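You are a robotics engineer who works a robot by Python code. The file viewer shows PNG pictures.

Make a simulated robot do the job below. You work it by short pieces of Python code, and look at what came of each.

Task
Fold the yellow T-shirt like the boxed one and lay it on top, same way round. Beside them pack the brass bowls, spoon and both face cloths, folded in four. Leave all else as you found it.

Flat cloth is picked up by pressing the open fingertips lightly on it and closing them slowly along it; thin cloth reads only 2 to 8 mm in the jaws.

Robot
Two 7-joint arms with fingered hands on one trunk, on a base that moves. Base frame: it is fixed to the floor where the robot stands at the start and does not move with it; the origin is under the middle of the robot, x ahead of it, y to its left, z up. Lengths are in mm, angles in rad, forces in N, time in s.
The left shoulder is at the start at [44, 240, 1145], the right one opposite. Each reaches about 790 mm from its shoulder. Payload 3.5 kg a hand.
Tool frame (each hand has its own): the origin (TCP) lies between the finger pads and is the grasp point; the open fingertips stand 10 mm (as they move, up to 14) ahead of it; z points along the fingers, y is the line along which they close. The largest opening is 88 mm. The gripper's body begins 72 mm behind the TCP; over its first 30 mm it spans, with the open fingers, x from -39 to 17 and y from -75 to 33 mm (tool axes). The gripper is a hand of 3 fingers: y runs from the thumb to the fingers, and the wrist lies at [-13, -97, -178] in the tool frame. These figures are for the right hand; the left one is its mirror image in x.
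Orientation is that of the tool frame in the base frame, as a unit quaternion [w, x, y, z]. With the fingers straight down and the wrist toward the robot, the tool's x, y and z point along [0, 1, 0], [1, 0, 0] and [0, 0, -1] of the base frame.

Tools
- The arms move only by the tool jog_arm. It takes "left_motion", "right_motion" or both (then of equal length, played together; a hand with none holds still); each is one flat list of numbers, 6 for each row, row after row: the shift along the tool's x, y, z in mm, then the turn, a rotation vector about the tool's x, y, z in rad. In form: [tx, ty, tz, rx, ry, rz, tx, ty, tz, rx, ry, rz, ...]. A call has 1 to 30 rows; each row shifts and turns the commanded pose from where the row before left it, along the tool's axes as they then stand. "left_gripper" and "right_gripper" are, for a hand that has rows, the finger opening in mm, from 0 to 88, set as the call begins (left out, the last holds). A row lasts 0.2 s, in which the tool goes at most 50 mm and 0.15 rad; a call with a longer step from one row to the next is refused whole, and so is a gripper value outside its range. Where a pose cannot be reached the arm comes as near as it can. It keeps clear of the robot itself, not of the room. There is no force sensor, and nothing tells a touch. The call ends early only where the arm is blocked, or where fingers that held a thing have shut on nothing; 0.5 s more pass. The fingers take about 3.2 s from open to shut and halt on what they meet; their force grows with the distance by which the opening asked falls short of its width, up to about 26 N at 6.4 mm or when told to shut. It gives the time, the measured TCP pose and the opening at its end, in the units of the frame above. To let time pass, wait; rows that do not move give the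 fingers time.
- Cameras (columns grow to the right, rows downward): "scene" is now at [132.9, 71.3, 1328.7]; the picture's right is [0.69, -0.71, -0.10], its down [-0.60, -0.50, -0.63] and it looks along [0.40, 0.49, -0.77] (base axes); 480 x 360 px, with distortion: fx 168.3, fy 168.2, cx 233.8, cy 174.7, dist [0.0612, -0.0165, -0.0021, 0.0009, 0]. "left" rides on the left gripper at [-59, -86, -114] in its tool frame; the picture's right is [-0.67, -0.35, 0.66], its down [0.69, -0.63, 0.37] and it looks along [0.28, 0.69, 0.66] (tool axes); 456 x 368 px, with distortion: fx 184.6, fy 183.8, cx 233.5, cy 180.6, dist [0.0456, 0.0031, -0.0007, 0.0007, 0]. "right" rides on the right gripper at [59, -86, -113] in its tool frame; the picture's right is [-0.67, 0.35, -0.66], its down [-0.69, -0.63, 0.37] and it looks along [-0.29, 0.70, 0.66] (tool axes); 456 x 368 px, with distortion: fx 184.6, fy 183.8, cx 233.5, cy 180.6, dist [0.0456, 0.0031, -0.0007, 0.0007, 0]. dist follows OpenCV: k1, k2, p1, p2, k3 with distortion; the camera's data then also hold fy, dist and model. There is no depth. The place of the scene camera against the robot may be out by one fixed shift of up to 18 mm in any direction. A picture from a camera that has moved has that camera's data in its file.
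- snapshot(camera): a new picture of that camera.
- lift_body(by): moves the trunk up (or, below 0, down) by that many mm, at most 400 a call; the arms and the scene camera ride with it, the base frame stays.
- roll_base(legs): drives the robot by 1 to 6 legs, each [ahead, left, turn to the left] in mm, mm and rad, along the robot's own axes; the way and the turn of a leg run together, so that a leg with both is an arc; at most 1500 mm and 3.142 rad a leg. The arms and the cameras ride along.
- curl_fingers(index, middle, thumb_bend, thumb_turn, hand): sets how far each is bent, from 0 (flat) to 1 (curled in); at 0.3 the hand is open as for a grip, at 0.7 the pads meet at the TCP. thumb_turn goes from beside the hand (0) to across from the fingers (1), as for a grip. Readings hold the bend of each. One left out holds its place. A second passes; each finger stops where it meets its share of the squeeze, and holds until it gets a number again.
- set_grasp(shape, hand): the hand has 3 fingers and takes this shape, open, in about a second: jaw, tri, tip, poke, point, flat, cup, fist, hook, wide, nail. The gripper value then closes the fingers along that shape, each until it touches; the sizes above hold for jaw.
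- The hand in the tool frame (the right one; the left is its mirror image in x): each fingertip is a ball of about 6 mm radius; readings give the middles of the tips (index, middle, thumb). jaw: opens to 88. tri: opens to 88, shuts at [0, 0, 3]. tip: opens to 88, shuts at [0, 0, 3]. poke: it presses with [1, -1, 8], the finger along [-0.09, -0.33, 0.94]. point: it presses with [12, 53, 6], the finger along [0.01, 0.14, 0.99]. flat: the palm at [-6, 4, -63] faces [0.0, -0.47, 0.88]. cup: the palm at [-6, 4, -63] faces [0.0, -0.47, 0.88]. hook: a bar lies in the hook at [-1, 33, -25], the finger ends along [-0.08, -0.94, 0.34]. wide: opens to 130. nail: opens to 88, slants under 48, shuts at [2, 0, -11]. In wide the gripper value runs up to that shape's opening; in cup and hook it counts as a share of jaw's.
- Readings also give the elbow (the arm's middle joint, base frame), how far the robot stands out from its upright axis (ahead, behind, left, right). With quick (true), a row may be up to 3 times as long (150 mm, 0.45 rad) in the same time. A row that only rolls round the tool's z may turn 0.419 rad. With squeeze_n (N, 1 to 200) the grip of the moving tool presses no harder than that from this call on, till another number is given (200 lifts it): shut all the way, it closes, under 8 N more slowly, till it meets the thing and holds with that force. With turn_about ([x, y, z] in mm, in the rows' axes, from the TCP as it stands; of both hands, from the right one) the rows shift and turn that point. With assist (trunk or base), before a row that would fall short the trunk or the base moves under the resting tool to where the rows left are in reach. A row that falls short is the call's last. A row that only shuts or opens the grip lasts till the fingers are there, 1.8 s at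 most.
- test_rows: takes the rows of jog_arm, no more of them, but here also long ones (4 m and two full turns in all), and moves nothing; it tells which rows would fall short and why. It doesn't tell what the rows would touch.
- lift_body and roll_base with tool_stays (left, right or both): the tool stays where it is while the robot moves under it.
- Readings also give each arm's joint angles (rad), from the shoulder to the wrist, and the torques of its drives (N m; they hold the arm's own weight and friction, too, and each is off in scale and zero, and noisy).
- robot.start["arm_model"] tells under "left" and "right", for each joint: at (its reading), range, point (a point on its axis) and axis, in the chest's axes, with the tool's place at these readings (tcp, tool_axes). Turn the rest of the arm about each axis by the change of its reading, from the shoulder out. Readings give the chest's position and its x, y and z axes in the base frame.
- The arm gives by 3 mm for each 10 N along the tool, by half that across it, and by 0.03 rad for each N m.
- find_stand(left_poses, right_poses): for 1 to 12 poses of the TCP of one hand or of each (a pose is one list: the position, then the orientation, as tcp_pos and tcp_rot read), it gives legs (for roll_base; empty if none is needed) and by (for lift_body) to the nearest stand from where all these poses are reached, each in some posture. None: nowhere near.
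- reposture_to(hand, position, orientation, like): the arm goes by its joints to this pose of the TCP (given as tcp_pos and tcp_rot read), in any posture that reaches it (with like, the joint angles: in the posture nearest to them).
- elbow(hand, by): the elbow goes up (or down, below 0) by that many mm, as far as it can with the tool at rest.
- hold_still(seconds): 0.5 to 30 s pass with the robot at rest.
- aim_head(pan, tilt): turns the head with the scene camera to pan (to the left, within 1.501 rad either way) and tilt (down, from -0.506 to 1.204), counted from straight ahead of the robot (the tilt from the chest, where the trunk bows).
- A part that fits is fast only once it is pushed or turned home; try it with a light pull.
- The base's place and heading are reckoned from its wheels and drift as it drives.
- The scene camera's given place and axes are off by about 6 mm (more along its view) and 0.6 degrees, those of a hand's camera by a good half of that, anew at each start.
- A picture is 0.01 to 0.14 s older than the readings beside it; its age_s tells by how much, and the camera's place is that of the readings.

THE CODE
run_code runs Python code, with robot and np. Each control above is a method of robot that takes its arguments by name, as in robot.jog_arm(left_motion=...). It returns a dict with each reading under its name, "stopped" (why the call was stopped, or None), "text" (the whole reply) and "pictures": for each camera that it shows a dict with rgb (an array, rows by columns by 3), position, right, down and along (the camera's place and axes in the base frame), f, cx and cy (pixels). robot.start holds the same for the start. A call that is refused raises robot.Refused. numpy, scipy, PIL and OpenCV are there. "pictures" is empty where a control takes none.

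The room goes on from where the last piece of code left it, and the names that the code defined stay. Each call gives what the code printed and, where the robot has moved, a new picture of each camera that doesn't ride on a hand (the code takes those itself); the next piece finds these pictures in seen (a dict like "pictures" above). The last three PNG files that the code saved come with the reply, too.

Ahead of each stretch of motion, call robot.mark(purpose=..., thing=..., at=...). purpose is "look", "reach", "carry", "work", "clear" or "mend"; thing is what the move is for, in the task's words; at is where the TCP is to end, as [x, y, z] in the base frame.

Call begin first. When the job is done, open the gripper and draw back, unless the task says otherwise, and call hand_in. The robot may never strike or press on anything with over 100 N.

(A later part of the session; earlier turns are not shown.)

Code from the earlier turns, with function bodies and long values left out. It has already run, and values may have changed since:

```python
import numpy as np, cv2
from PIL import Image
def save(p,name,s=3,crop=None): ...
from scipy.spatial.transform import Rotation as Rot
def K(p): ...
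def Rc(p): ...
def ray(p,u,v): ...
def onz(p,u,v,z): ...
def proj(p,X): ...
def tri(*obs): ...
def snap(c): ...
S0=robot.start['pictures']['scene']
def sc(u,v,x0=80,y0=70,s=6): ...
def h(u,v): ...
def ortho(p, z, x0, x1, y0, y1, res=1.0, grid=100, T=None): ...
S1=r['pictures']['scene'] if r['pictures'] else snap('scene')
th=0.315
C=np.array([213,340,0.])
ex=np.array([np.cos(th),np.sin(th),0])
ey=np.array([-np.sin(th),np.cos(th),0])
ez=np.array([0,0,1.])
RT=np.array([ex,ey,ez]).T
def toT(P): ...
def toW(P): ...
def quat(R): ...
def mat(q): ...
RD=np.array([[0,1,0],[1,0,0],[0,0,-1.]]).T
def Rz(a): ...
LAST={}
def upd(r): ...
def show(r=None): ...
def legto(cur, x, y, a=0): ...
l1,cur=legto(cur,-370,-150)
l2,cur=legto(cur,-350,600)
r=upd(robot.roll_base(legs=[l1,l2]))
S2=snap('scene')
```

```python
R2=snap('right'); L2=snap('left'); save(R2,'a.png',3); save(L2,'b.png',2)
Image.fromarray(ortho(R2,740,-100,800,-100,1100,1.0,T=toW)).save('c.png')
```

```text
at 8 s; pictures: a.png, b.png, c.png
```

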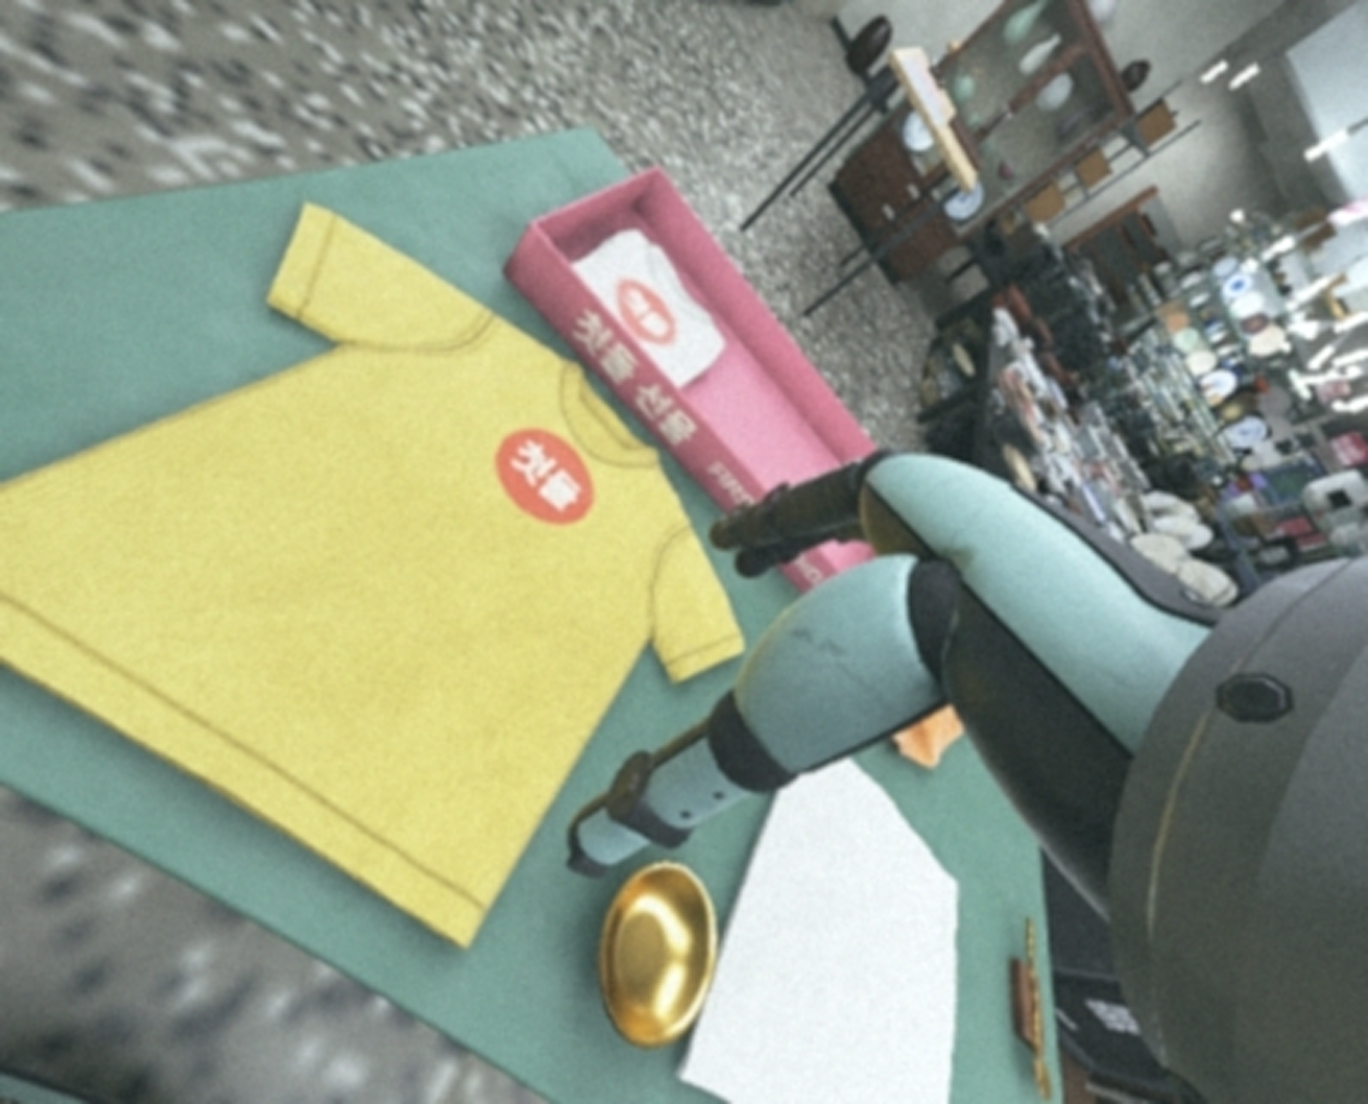

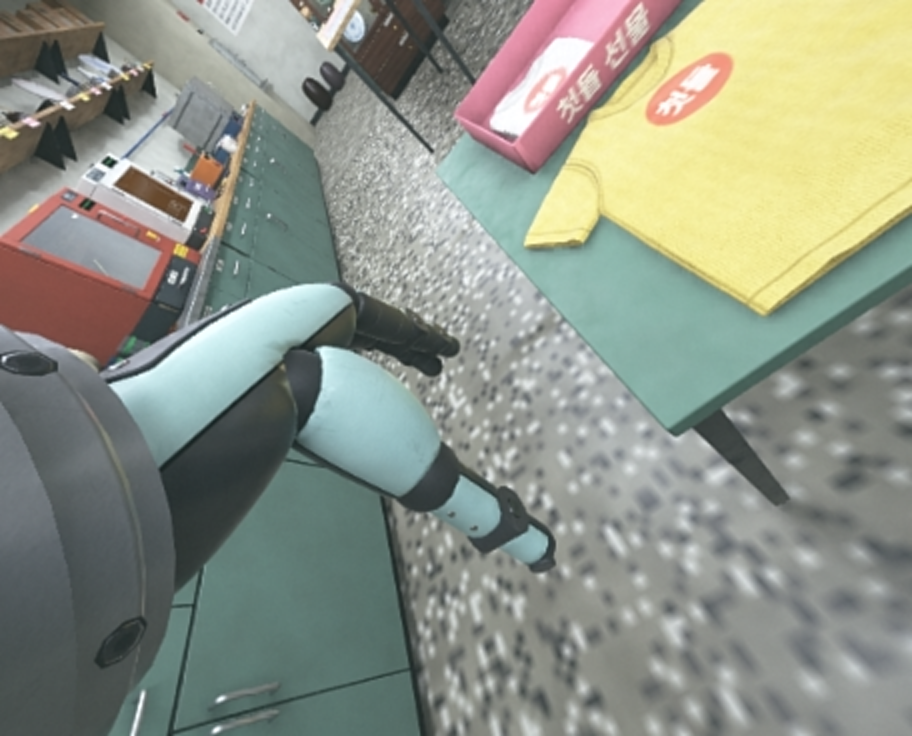

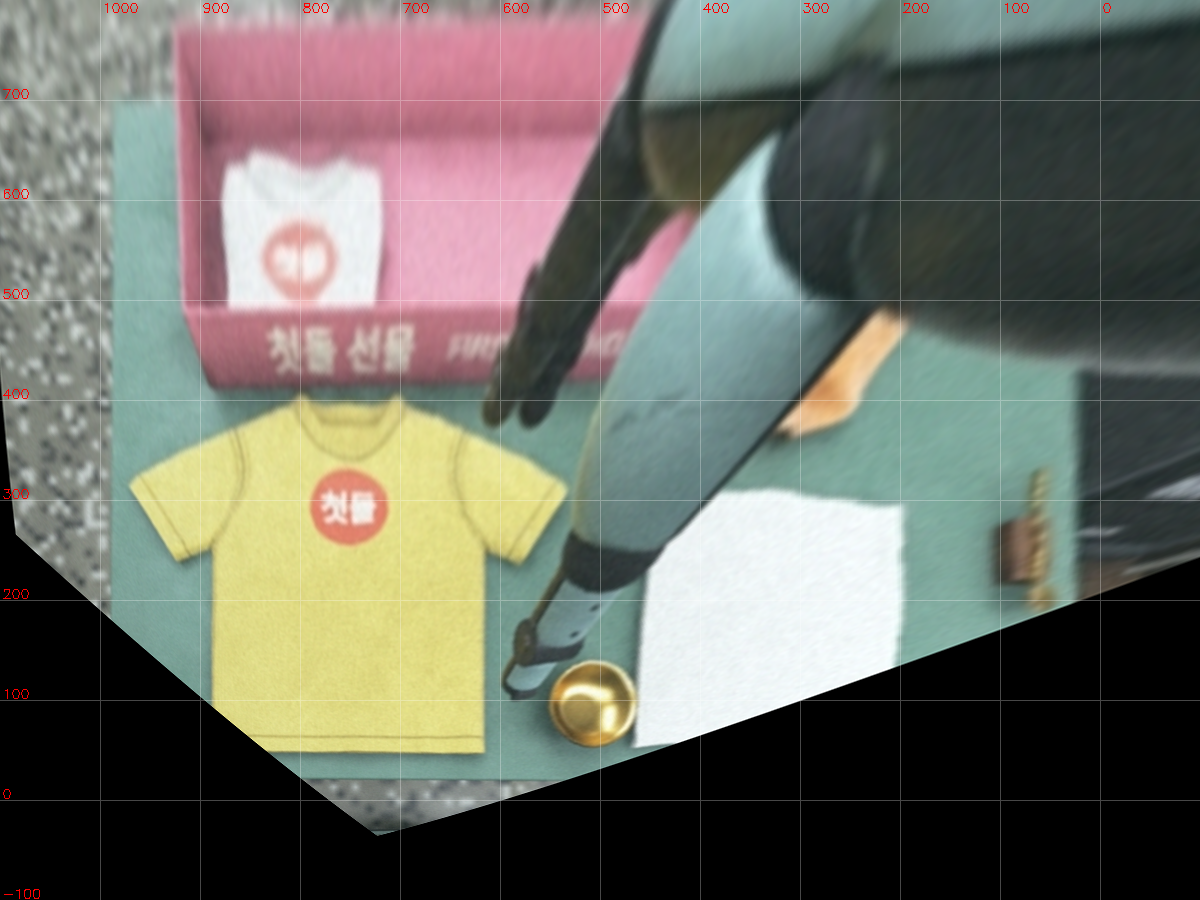

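```python
def avg(c,n=6):
    ps=[snap(c) for i in range(n)]; p=dict(ps[0]); p['rgb']=np.mean([q['rgb'].astype(float) for q in ps],0).round().astype(np.uint8); return p
L2=avg('left'); R2=avg('right'); S2=avg('scene')
save(L2,'a.png',6,(210,0,456,180)); save(R2,'b.png',8,(150,45,290,190))
Image.fromarray(ortho(L2,740,-50,750,450,1050,0.7,T=toW)).save('c.png')
```

```text
at 8 s; pictures: a.png, b.png, c.png
```

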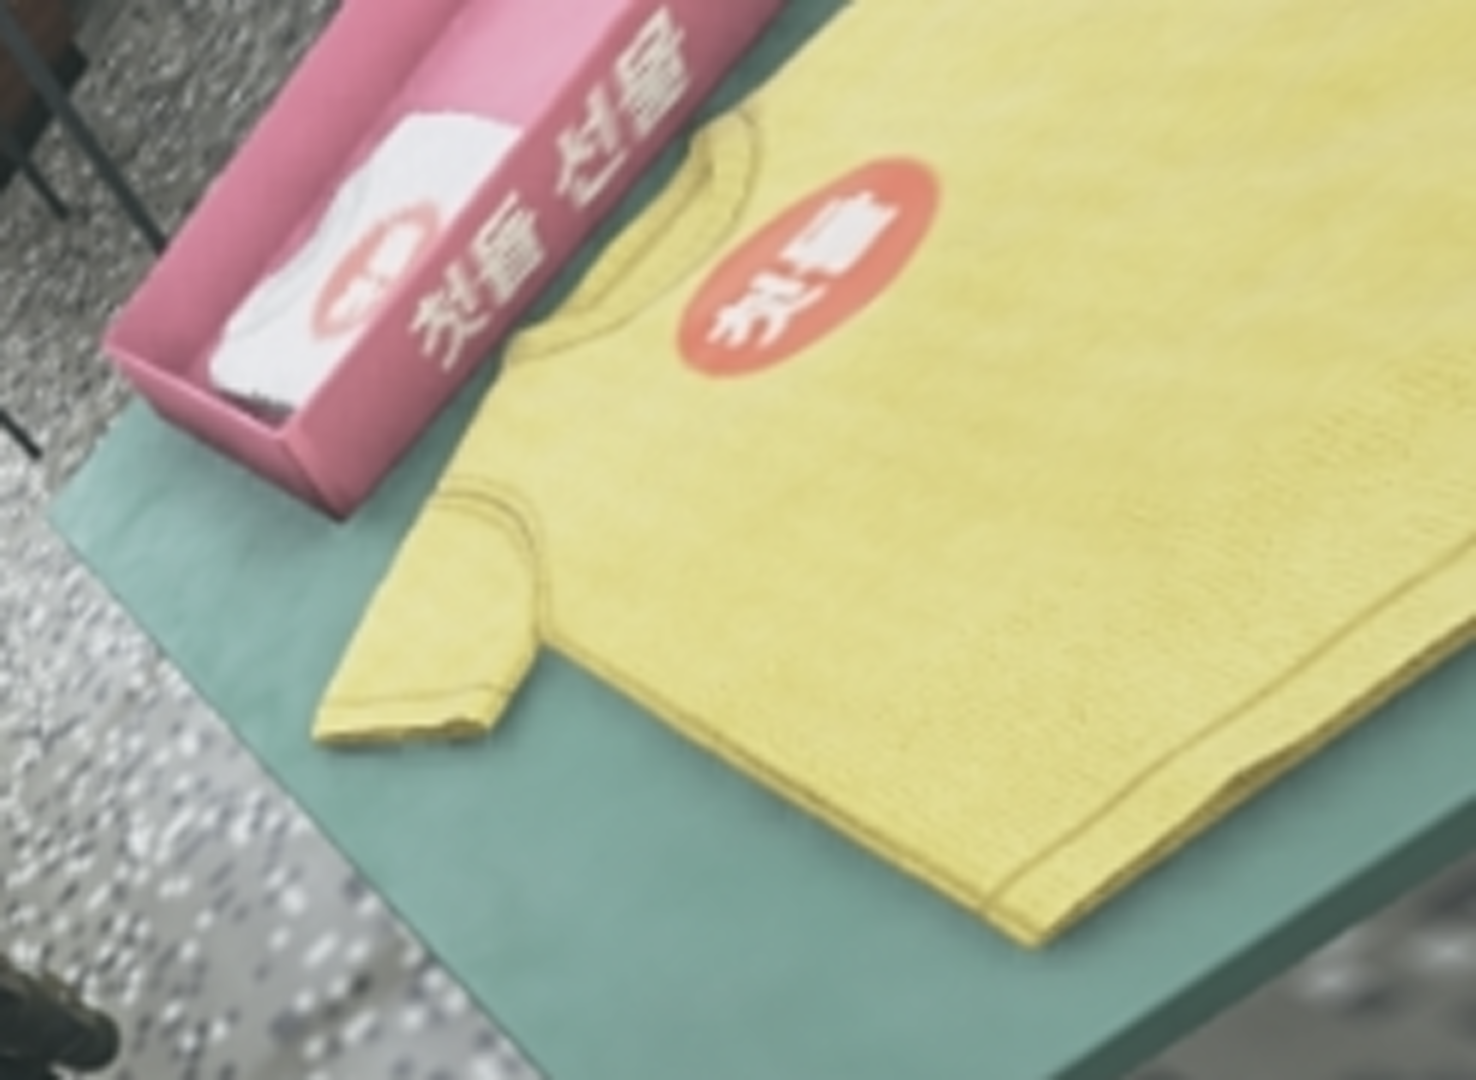

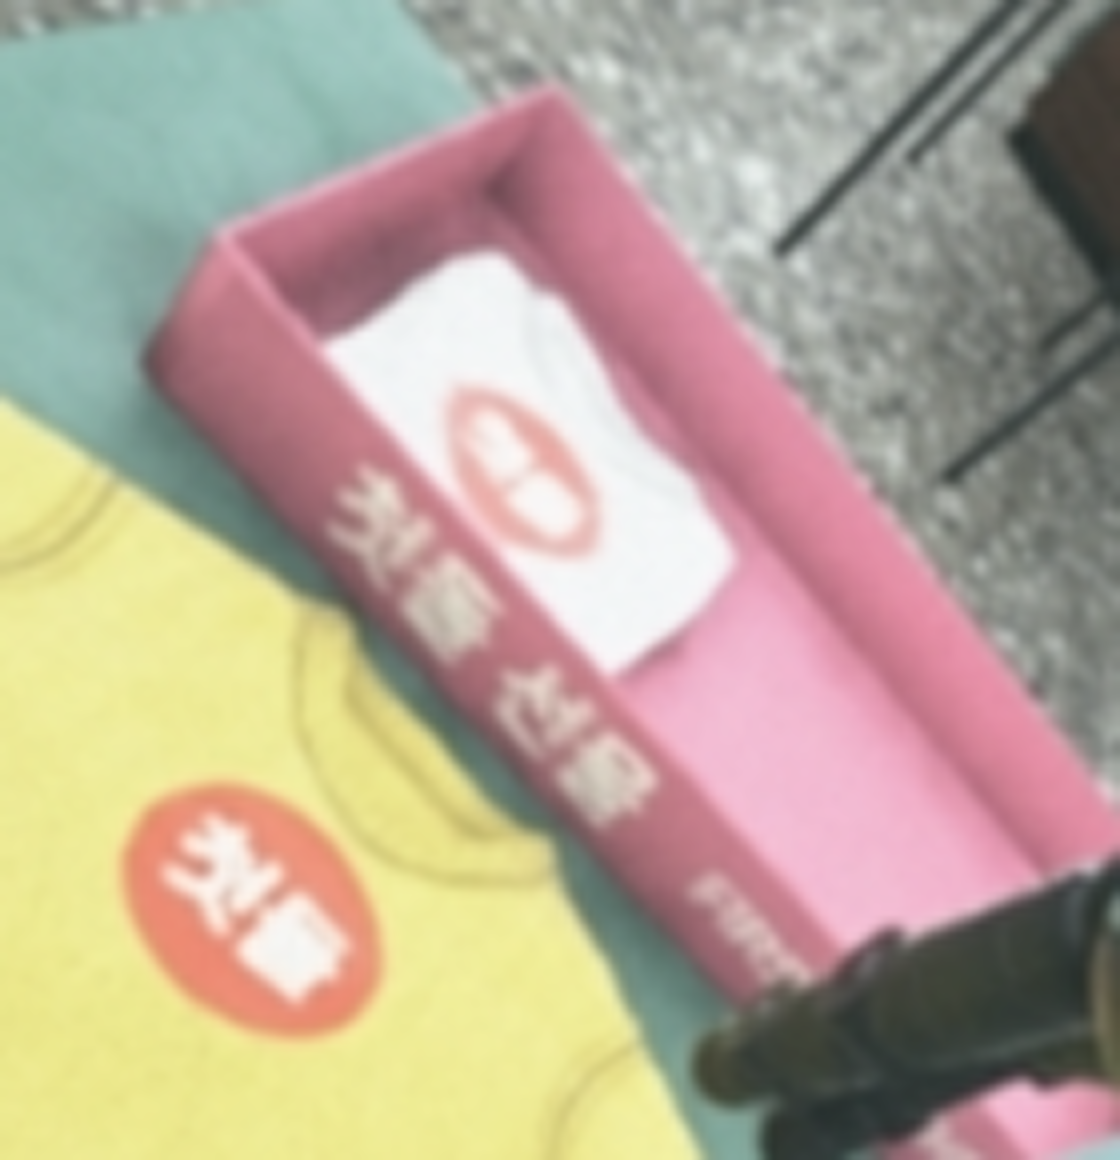

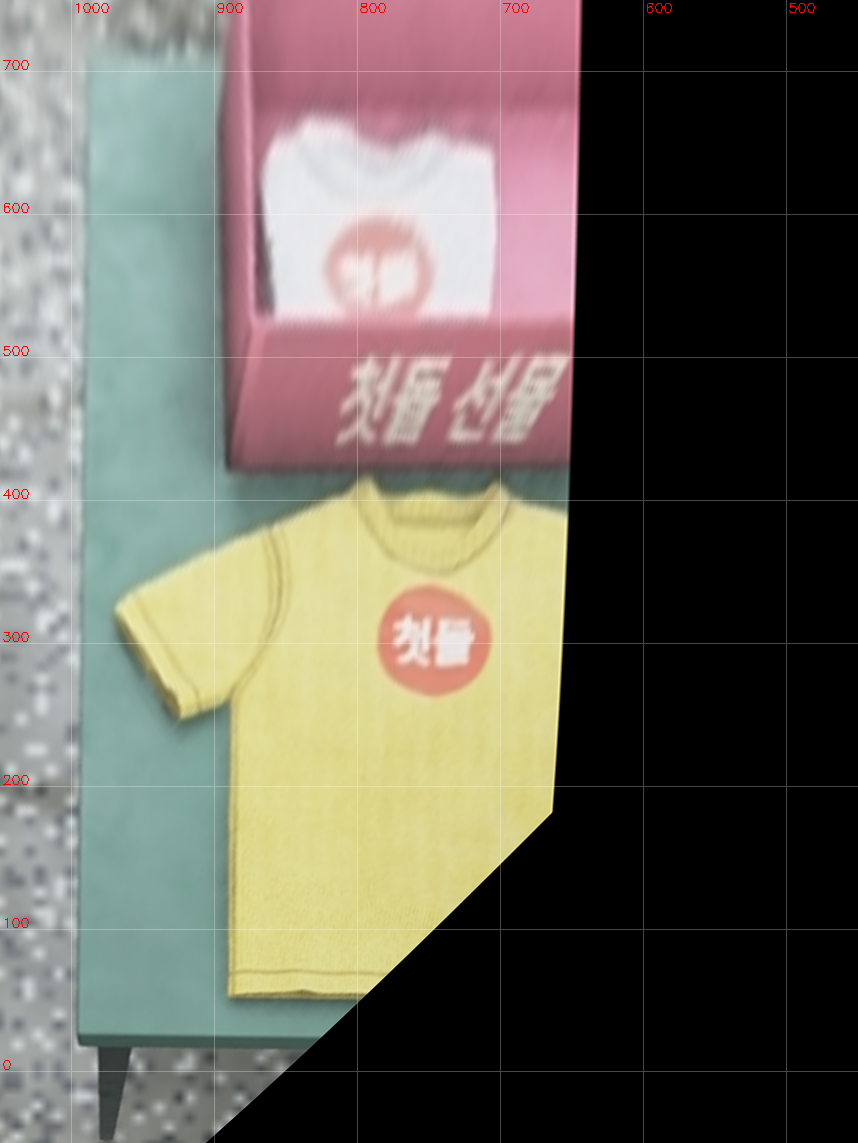

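```python
def cr(u,v,x0,y0,s): return (x0+(u+.5)/s-.5,y0+(v+.5)/s-.5)
la=lambda u,v:(L2,*cr(u,v,210,0,6)); rb=lambda u,v:(R2,*cr(u,v,150,45,8)); r3=lambda u,v:(R2,*cr(u,v,0,0,3)); s3=lambda u,v:(S2,*cr(u,v,0,0,3)); l2_=lambda u,v:(L2,*cr(u,v,0,0,2))
def TT(n,*o):
    X,e=tri(*o); print(n,toT(X).round(1),e); return toT(X)
TT('print',la(808,267),rb(253,909))
TT('collar L',la(512,345),rb(325,603))
TT('collar R',la(745,105),rb(552,838))
TT('cuff top',la(315,738),r3(307,203))
TT('cuff low',la(492,726),r3(268,300))
TT('armpit',la(545,635),r3(340,347))
TT('box near top',la(285,432),rb(222,235))
TT('box near bot',la(343,520),rb(143,365))
TT('box far top',la(107,345),rb(552,85))
TT('table far left',la(48,515),r3(590,128))
TT('boxed print',la(377,272),rb(524,472))
TT('boxed corner R',la(412,115),rb(738,560))
TT('hem L',la(1035,948),s3(476,646))
TT('hem R',r3(467,946),s3(699,648))
TT('cuff R top',r3(744,650),s3(757,486))
TT('table near left',l2_(672,428),s3(385,663))
TT('white corner',r3(680,1075),s3(821,644))
TT('white far right',r3(957,882),s3(987,494))
```

```text
print [283.4 753.4 751.6] [1.5, 1.5]
collar L [388.9 804.1 752.8] [1.5, 1.5]
collar R [380.6 704.8 756.3] [4.3, 4.3]
cuff top [312.6 969.  744.9] [1.9, 1.9]
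cuff low [239.5 923.  744.8] [1.7, 1.7]
armpit [250.9 887.5 745.4] [3.6, 3.6]
box near top [412.7 889.3 795.5] [1.3, 1.3]
box near bot [416.1 890.7 741.3] [2.3, 2.3]
box far top [644.7 897.1 795.7] [1.1, 1.1]
table far left [694.5 985.7 741.5] [2.8, 2.8]
boxed print [507.3 798.4 762.4] [1.3, 1.3]
boxed corner R [597.5 721.4 757.3] [0.9, 0.9]
hem L [ 51.7 888.4 731.6] [3.9, 3.9]
hem R [ 48.2 615.2 737. ] [0.6, 0.6]
cuff R top [306.  534.5 742. ] [1.4, 1.4]
table near left [ 30.  993.2 722.2] [1.4, 1.4]
white corner [ 53.9 468.2 742.9] [0.3, 0.3]
white far right [295.  199.1 741.2] [0.9, 0.9]
at 8 s; pictures: none, as the robot has not moved
```

```python
TT('left foot',l2_(783,502),s3(558,768))
print(toT(onz(S2,*cr(558,768,0,0,3),0)).round(),toT(onz(S2,*cr(950,778,0,0,3),0)).round(),toT(onz(L2,*cr(783,502,0,0,2),0)).round())
for z in (200,300,400): print(z,[(toT(onz(S2,*cr(u,v,0,0,3),z))-[-356.6,599.7,0]).round()[:2].tolist() for u,v in [(443,1078),(490,935),(545,875),(600,853),(820,850),(885,872),(945,935),(995,1078)]])
AM=robot.start['arm_model']
def fk(hnd,q,full=False):
    m=AM[hnd]; R=np.eye(3); t=np.zeros(3); pts=[];axs=[]
    for i in range(7):
        a=np.array(m['axis'][i]);a=a/np.linalg.norm(a);p=np.array(m['point'][i])
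        pts.append(R@p+t);axs.append(R@a)
        Ri=Rot.from_rotvec(a*(q[i]-m['at'][i])).as_matrix()
        t=t+R@(p-Ri@p); R=R@Ri
    P=R@np.array(m['tcp'])+t; Rt=R@np.array(m['tool_axes']).T
    return (P,Rt,np.array(pts),np.array(axs)) if full else (P,Rt)
def chest(): return np.array(LAST['chest position']),np.array(LAST['chest axes']).T
cp,cR=chest()
for hnd in('left','right'):
    P,R_=fk(hnd,LAST[hnd+'_joint angles']); print(cp+cR@P,LAST[hnd+'_tcp_pos'])
print(LAST['stands out'],LAST['chest axes'])
# reach map by find_stand (nothing moves)
def Rt(yaw=0,tilt=0,roll=0):
    # tool orientation in table frame: fingers down, y ahead; tilt: fingers swing ahead; yaw about vertical
    return Rz(yaw)@Rot.from_rotvec([0,-tilt,0]).as_matrix()@Rot.from_rotvec([roll,0,0]).as_matrix()@RD
def poseW(P,R): return [float(v) for v in toW(P)]+quat(RT@R)
for tilt in (0,0.5):
  for d in (650,700,750,800,850):
    r=robot.find_stand(left_poses=[poseW([-357+d,840,775],Rt(0,tilt))]); print(tilt,d,r.get('legs'),r.get('by'))
```

```text
left foot [ 60.2 969.  -70.8] [0.6, 0.6]
[ 47. 951.   0.] [50. 29.  0.] [ 51. 969.   0.]
200 [[-50.0, 387.0], [112.0, 363.0], [194.0, 288.0], [228.0, 194.0], [242.0, -211.0], [213.0, -324.0], [130.0, -407.0], [-32.0, -436.0]]
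300 [[-31.0, 353.0], [117.0, 331.0], [192.0, 263.0], [222.0, 178.0], [235.0, -192.0], [209.0, -294.0], [133.0, -370.0], [-14.0, -396.0]]
400 [[-12.0, 319.0], [121.0, 300.0], [189.0, 238.0], [216.0, 161.0], [228.0, -172.0], [204.0, -265.0], [136.0, -333.0], [3.0, -356.0]]
[-114.37113355 1325.06930872  945.99391155] [-113.0, 1327.3, 942.8]
[  93.97267018 1032.54626714  954.97288729] [96.0, 1034.8, 952.8]
[520.0, 260.0, 600.0, 290.0] [[0.9346, 0.3254, -0.1436], [-0.3295, 0.9442, -0.0047], [0.134, 0.0517, 0.9896]]
0 650 [] -100.0
0 700 [] -200.0
0 750 [[75.0, 0.0, 0.0]] -200.0
0 800 [[150.0, 0.0, 0.0]] -100.0
0 850 [[150.0, 0.0, 0.0]] -200.0
0.5 650 [] -100.0
0.5 700 [] -100.0
0.5 750 [] -200.0
0.5 800 [[75.0, 0.0, 0.0]] -200.0
0.5 850 [[75.0, 0.0, 0.0]] -200.0
at 8 s; pictures: scene
```

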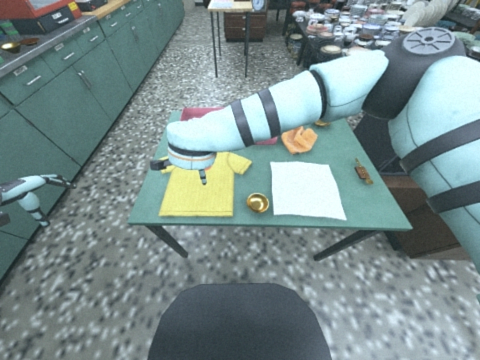

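```python
def rel(P,b):
    d=np.array(P)-[b[0],b[1],0]; return Rz(-b[2])@d
b0=[1.5,4.0,-0.002]; b2=LAST['robot x, y, heading']
ims=[]
for z in (250,550,800):
    row=[]
    for p,b in ((S0,b0),(S2,b2)):
        row.append(ortho(p,z,-100,350,-450,450,1.6,T=lambda P:P@Rz(b[2]).T+[b[0],b[1],0]))
    ims.append(np.hstack(row))
Image.fromarray(np.vstack(ims)).save('a.png')
print(rel(S0['position'],b0),rel(S2['position'],b2))
```

```text
[ 131.26513729   67.56266522 1328.7       ] [ 163.27992988    5.73275656 1323.8       ]
at 8 s; pictures: a.png
```

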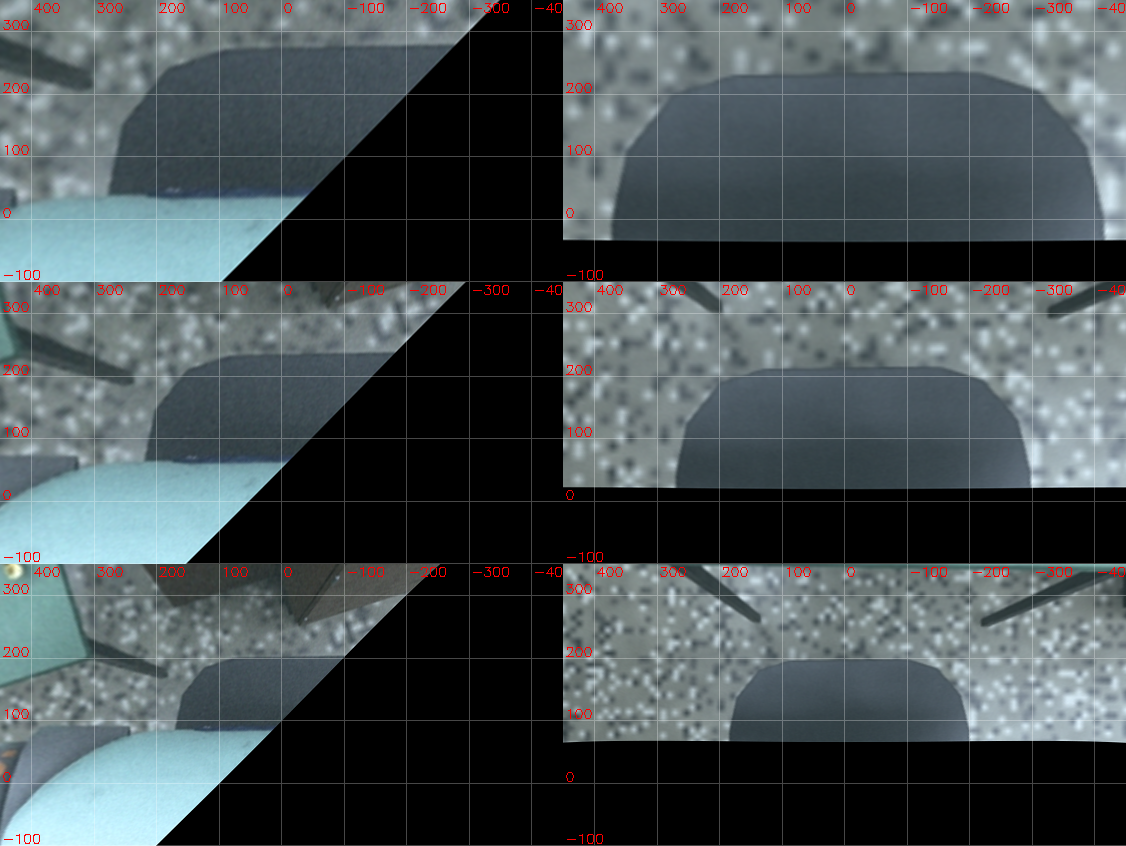

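```python
from scipy.spatial.transform import Slerp
from scipy.interpolate import PchipInterpolator, CubicSpline
CMD={}
def meas(hnd): return toT(LAST[hnd+'_tcp_pos']), RT.T@mat(LAST[hnd+'_tcp_rot'])
def sync(*hs):
    for hnd in hs or ('left','right'): CMD[hnd]=meas(hnd)
def rows_from(start,poses):
    P,R=start; out=[]
    for P2,R2_ in poses:
        out+=list(R.T@(np.array(P2)-P))+list(Rot.from_matrix(R.T@R2_).as_rotvec()); P,R=np.array(P2,float),R2_
    return [round(float(v),5) for v in out]
def plan(keys,step=35,astep=0.12,ease=True,n=None,start=None):
    # keys: {hand:[(P,R),...]} equal counts; smooth path through them
    ks={hnd:[(start or CMD)[hnd]]+[(np.array(p,float),r) for p,r in v] for hnd,v in keys.items()}
    m=len(next(iter(ks.values()))); seg=np.zeros(m-1)
    for v in ks.values():
        for i in range(m-1):
            seg[i]=max(seg[i],np.linalg.norm(v[i+1][0]-v[i][0])/step,Rot.from_matrix(v[i][1].T@v[i+1][1]).magnitude()/astep,1e-3)
    t=np.r_[0,np.cumsum(seg)]; N=n or max(1,int(np.ceil(t[-1]*1.05+(1.2 if ease and t[-1]>1.5 else 0))))
    while True:
        w=np.ones(N)
        if ease and N>=4: w[0]=w[-1]=.45; 
        if ease and N>=8: w[0]=w[-1]=.35; w[1]=w[-2]=.75
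        s=np.minimum(np.cumsum(w)/w.sum()*t[-1],t[-1]); out={}; ok=True
        for hnd,v in ks.items():
            Ps=PchipInterpolator(t,np.array([a for a,b in v]))(s); Rs=Slerp(t,Rot.from_matrix(np.array([b for a,b in v])))(s).as_matrix()
            out[hnd]=list(zip(Ps,Rs)); rw=np.array(rows_from(v[0],out[hnd])).reshape(-1,6)
            if np.linalg.norm(rw[:,:3],axis=1).max()>49 or np.linalg.norm(rw[:,3:],axis=1).max()>.148: ok=False
        if ok: return out
        N+=1
def run(pl,lg=None,rg=None,quiet=False,**kw):
    N=len(next(iter(pl.values()))); nch=int(np.ceil(N/30)); b=np.linspace(0,N,nch+1).round().astype(int)
    for i0,i1 in zip(b[:-1],b[1:]):
        a=dict(kw)
        for hnd,v in pl.items(): a[hnd+'_motion']=rows_from(CMD[hnd],v[i0:i1])
        if i0==0:
            if lg is not None: a['left_gripper']=lg
            if rg is not None: a['right_gripper']=rg
        r=upd(robot.jog_arm(**a))
        for hnd,v in pl.items(): CMD[hnd]=v[i1-1]
        if r['stopped']:
            print('STOPPED',r['stopped']); sync(*pl.keys()); break
    if not quiet: brief(*pl.keys())
    return r
def brief(*hs):
    for hnd in hs or ('left','right'):
        P,R=meas(hnd); print(hnd,P.round(1),'err',(P-CMD[hnd][0]).round(1),round(Rot.from_matrix(CMD[hnd][1].T@R).magnitude(),3),'grip',LAST[hnd+'_grip_width'],'q',LAST[hnd+'_joint angles'],'el',toT(LAST[hnd+'_elbow']).round())
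def go(L=None,R=None,lg=None,rg=None,step=35,astep=0.12,n=None,ease=True,quiet=False,**kw):
    keys={}
    if L is not None: keys['left']=L
    if R is not None: keys['right']=R
    return run(plan(keys,step,astep,ease,n),lg,rg,quiet,**kw)
def test(L=None,R=None):
    a={}
    if L is not None: a['left_motion']=rows_from(CMD['left'],L)
    if R is not None: a['right_motion']=rows_from(CMD['right'],R)
    r=robot.test_rows(**a); print(r['text']); return r
def mark(purpose,thing,P): robot.mark(purpose=purpose,thing=thing,at=[round(float(v),1) for v in toW(P)])
def baseT():
    b=LAST['robot x, y, heading']; p=toT([b[0],b[1],0]); return p[0],p[1],b[2]-th
def drive(*tg,**kw):
    cur=tuple(LAST['robot x, y, heading']); legs=[]
    for t_ in tg:
        l,cur=legto(cur,*t_); legs.append(l)
    r=upd(robot.roll_base(legs=legs,**kw)); sync(); print('base',np.round(baseT(),3),r['stopped']); return r
mark('reach','yellow T-shirt',[150,885,960])
drive((-345,752,0))
Lp=[([150,890,960],Rt(0,0.2))]; Rp=[([150,615,960],Rt(0,0.2))]
test(Lp,Rp)
go(Lp,Rp,lg=50,rg=50,step=45)
print(LAST['left_fingertips'],LAST['right_fingertips'])
S3=avg('scene'); save(S3,'a.png',3); Image.fromarray(ortho(S3,760,350,750,350,1000,0.6,T=toW)).save('b.png')
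```

```text
base [-340.723  751.225    0.   ] None
every row is in reach
left fingertips at the last pose, as now bent (base frame): [[127.0, 1240.0, 970.0], [124.0, 1254.0, 969.0], [33.0, 1215.0, 951.0]]
right fingertips at the last pose, as now bent (base frame): [[209.0, 988.0, 969.0], [214.0, 975.0, 968.0], [118.0, 953.0, 950.0]]
left [148.  887.8 961.8] err [-2.  -2.2  1.8] 0.008 grip 48.8 q [0.953, 0.836, -0.733, 2.267, 1.175, -2.098, 1.899] el [ -56. 1161. 1024.]
right [148.1 613.1 961.4] err [-1.9 -1.9  1.4] 0.007 grip 48.8 q [2.005, 1.075, -1.976, 2.288, -2.857, 1.361, -1.531] el [ -31.  363. 1274.]
[[-5.0, 31.3, 3.1], [8.7, 30.1, 3.2], [0.2, -32.2, 2.9]] [[5.2, 30.1, 2.9], [-9.0, 30.9, 2.8], [-0.4, -31.8, 1.5]]
at 13 s; pictures: scene, a.png, b.png
```

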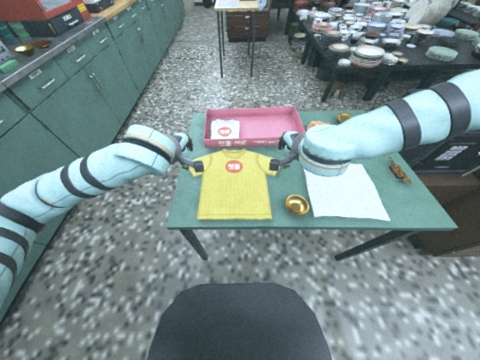

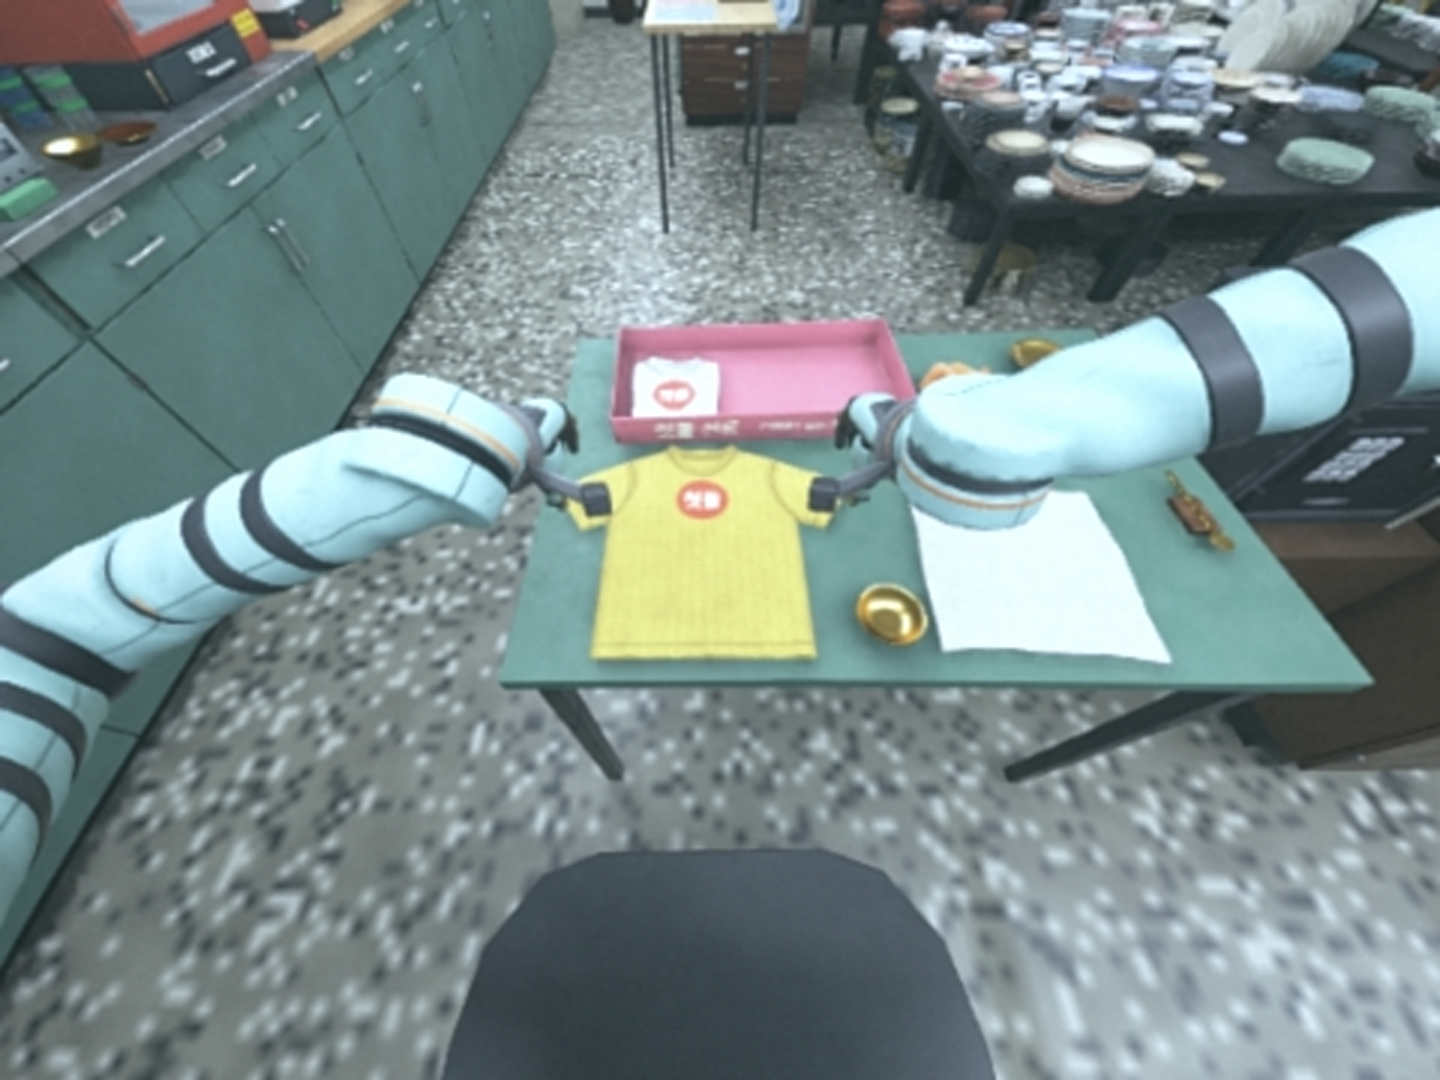

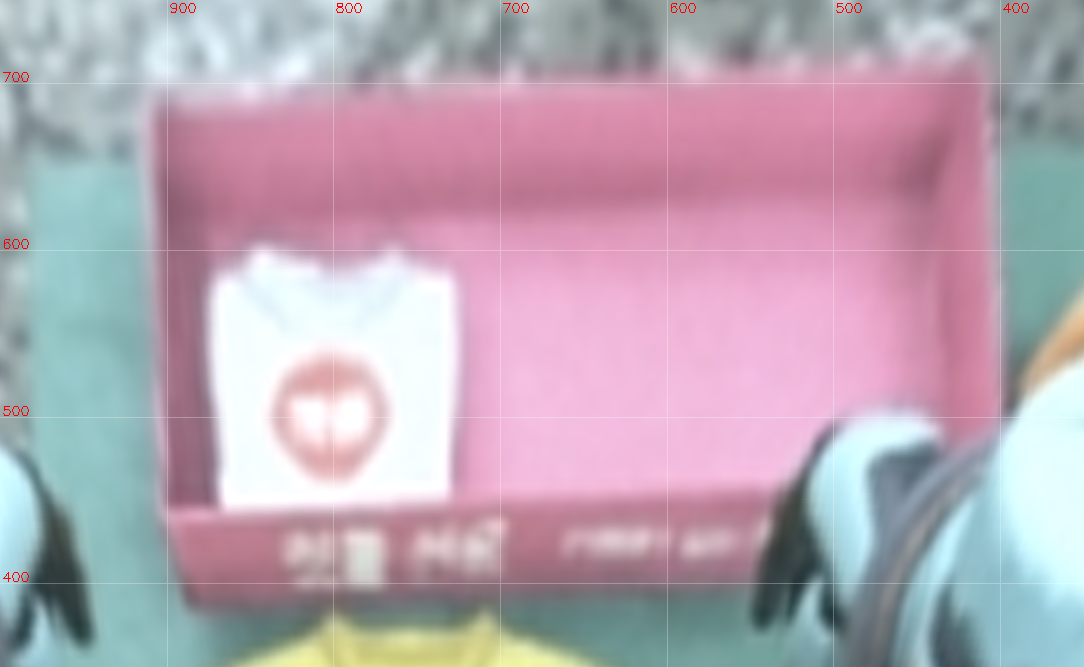

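```python
L3=avg('left'); R3=avg('right')
mark('reach','yellow T-shirt',[150,890,820])
r=upd(robot.elbow(hand='right',by=-250)); print(r['stopped']); brief()
r=upd(robot.lift_body(by=-140)); sync(); print(r['text'])
S4=avg('scene'); L4=avg('left'); R4=avg('right')
save(S4,'a.png',3); save(L4,'b.png',2); save(R4,'c.png',2)
```

```text
None
left [148.1 887.9 962. ] err [-1.9 -2.1  2. ] 0.008 grip 48.8 q [0.953, 0.836, -0.733, 2.267, 1.176, -2.098, 1.899] el [ -56. 1161. 1024.]
right [148.1 613.1 961.3] err [-1.9 -1.9  1.3] 0.007 grip 48.8 q [2.004, 1.075, -1.976, 2.288, -2.857, 1.361, -1.531] el [ -31.  363. 1274.]
clock: 15.9
left_tcp_pos: [77.8, 1230.2, 823.5]
left_tcp_rot: [0.057, 0.587, 0.804, 0.083]
left_grip_width: 49.2
left_shape: jaw
left_bend: [0.47, 0.48, 0.48, 1.0]
left_fingertips: [[-5.0, 31.3, 3.1], [8.7, 30.1, 3.2], [0.2, -32.2, 2.9]]
left_joint angles: [1.267, 1.009, -0.784, 2.522, 1.473, -2.349, 2.292]
left_joint torques: [9.81, 4.16, 4.41, 0.98, -0.44, -0.18, 0.06]
left_elbow: [-135.0, 1464.0, 901.0]
right_tcp_pos: [164.7, 969.2, 816.0]
right_tcp_rot: [0.054, 0.586, 0.804, 0.079]
right_grip_width: 48.8
right_shape: jaw
right_bend: [0.48, 0.47, 0.49, 1.0]
right_fingertips: [[5.2, 30.1, 2.9], [-9.0, 30.9, 2.8], [-0.4, -31.8, 1.5]]
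right_joint angles: [2.414, 1.15, -2.112, 2.524, -2.862, 1.484, -1.433]
right_joint torques: [8.4, 0.28, 2.82, -0.09, -0.43, -0.04, 0.05]
right_elbow: [116.0, 694.0, 1142.0]
trunk travel left (down, up): [-84.0, 371.0]
robot x, y, heading: [-343.6, 948.7, 0.315]
stands out: [540.0, 260.0, 500.0, 460.0]
chest position: [-267.5, 974.0, 988.6]
chest axes: [[0.8876, 0.2915, -0.3566], [-0.3121, 0.95, -0.0002], [0.3387, 0.1115, 0.9343]]
head pan, tilt: [0.0, 0.798]
at 16 s; pictures: scene, a.png, b.png, c.png
```

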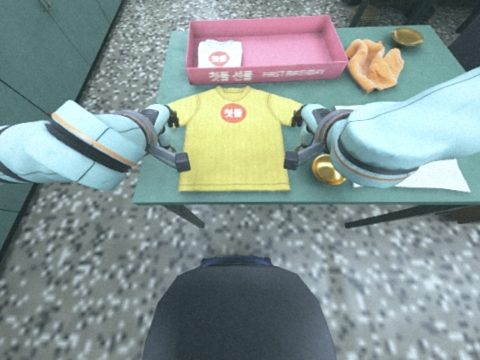

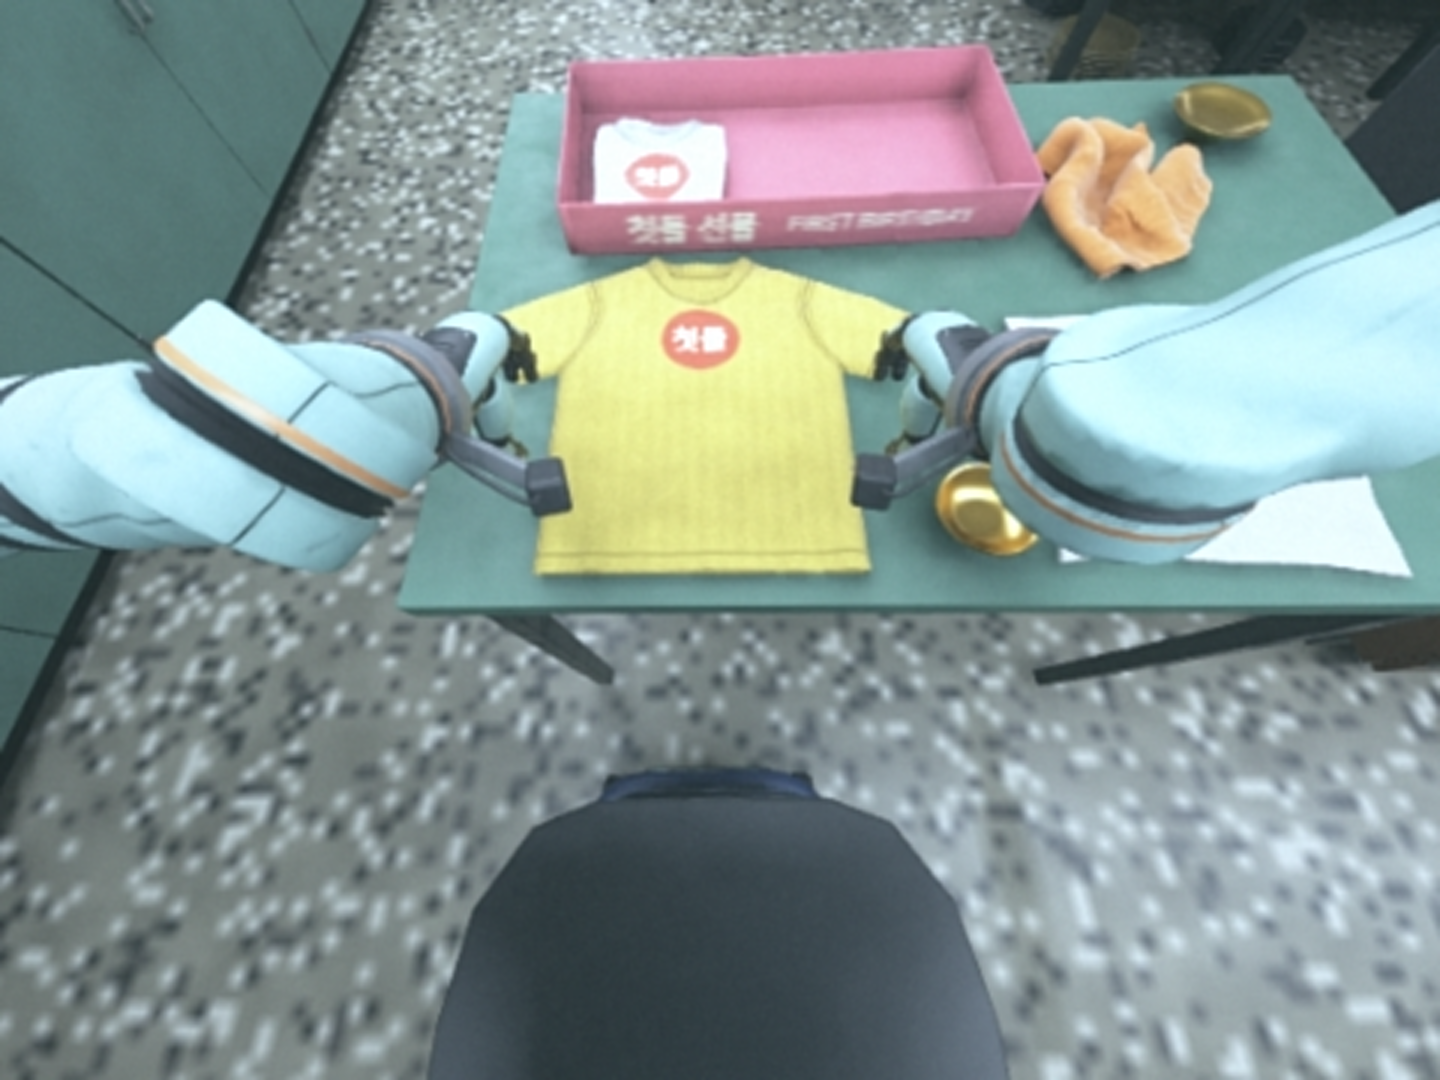

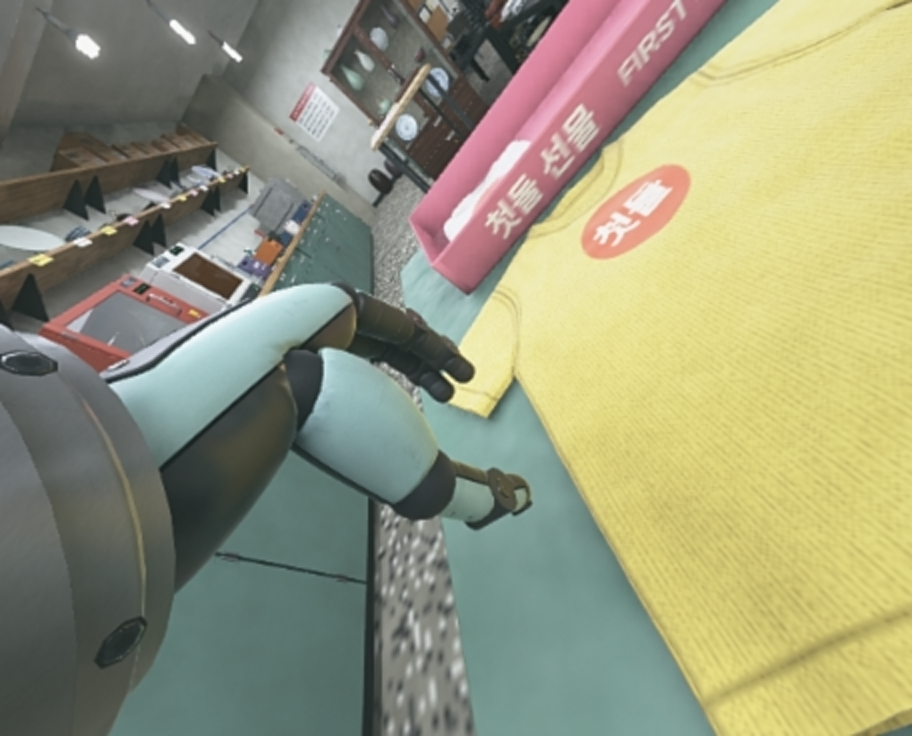

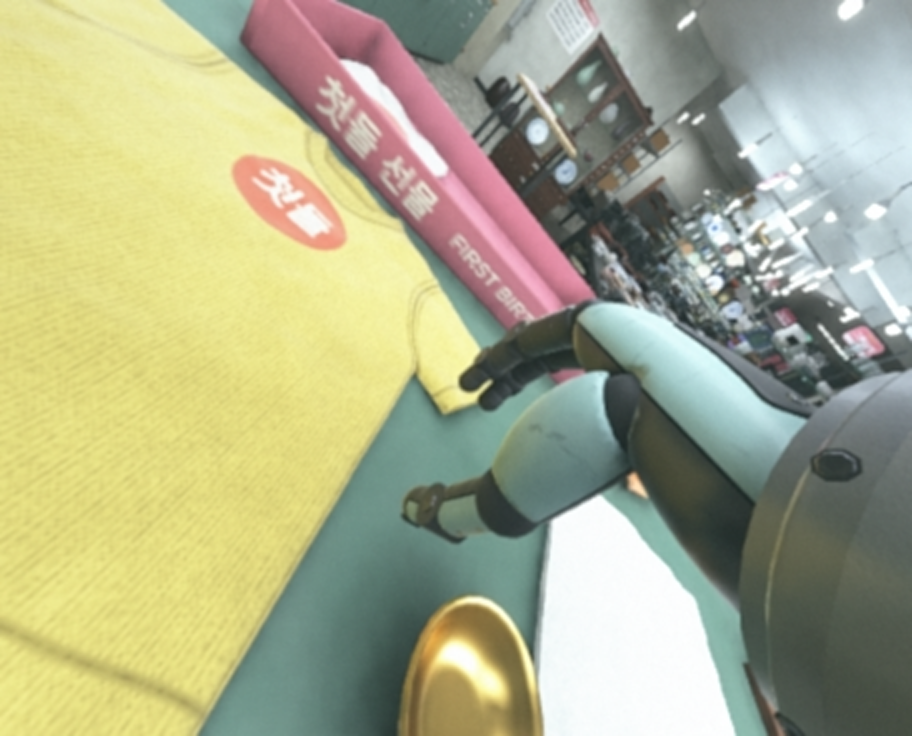

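```python
views={'S3':S3,'L3':L3,'R3':R3,'S4':S4,'L4':L4,'R4':R4}
o=[ortho(p,744,0,450,500,1000,1.0,grid=50,T=toW) for p in views.values()]
Image.fromarray(np.vstack([np.hstack(o[:3]),np.hstack(o[3:])])).save('a.png')
```

```text
at 16 s; pictures: a.png
```

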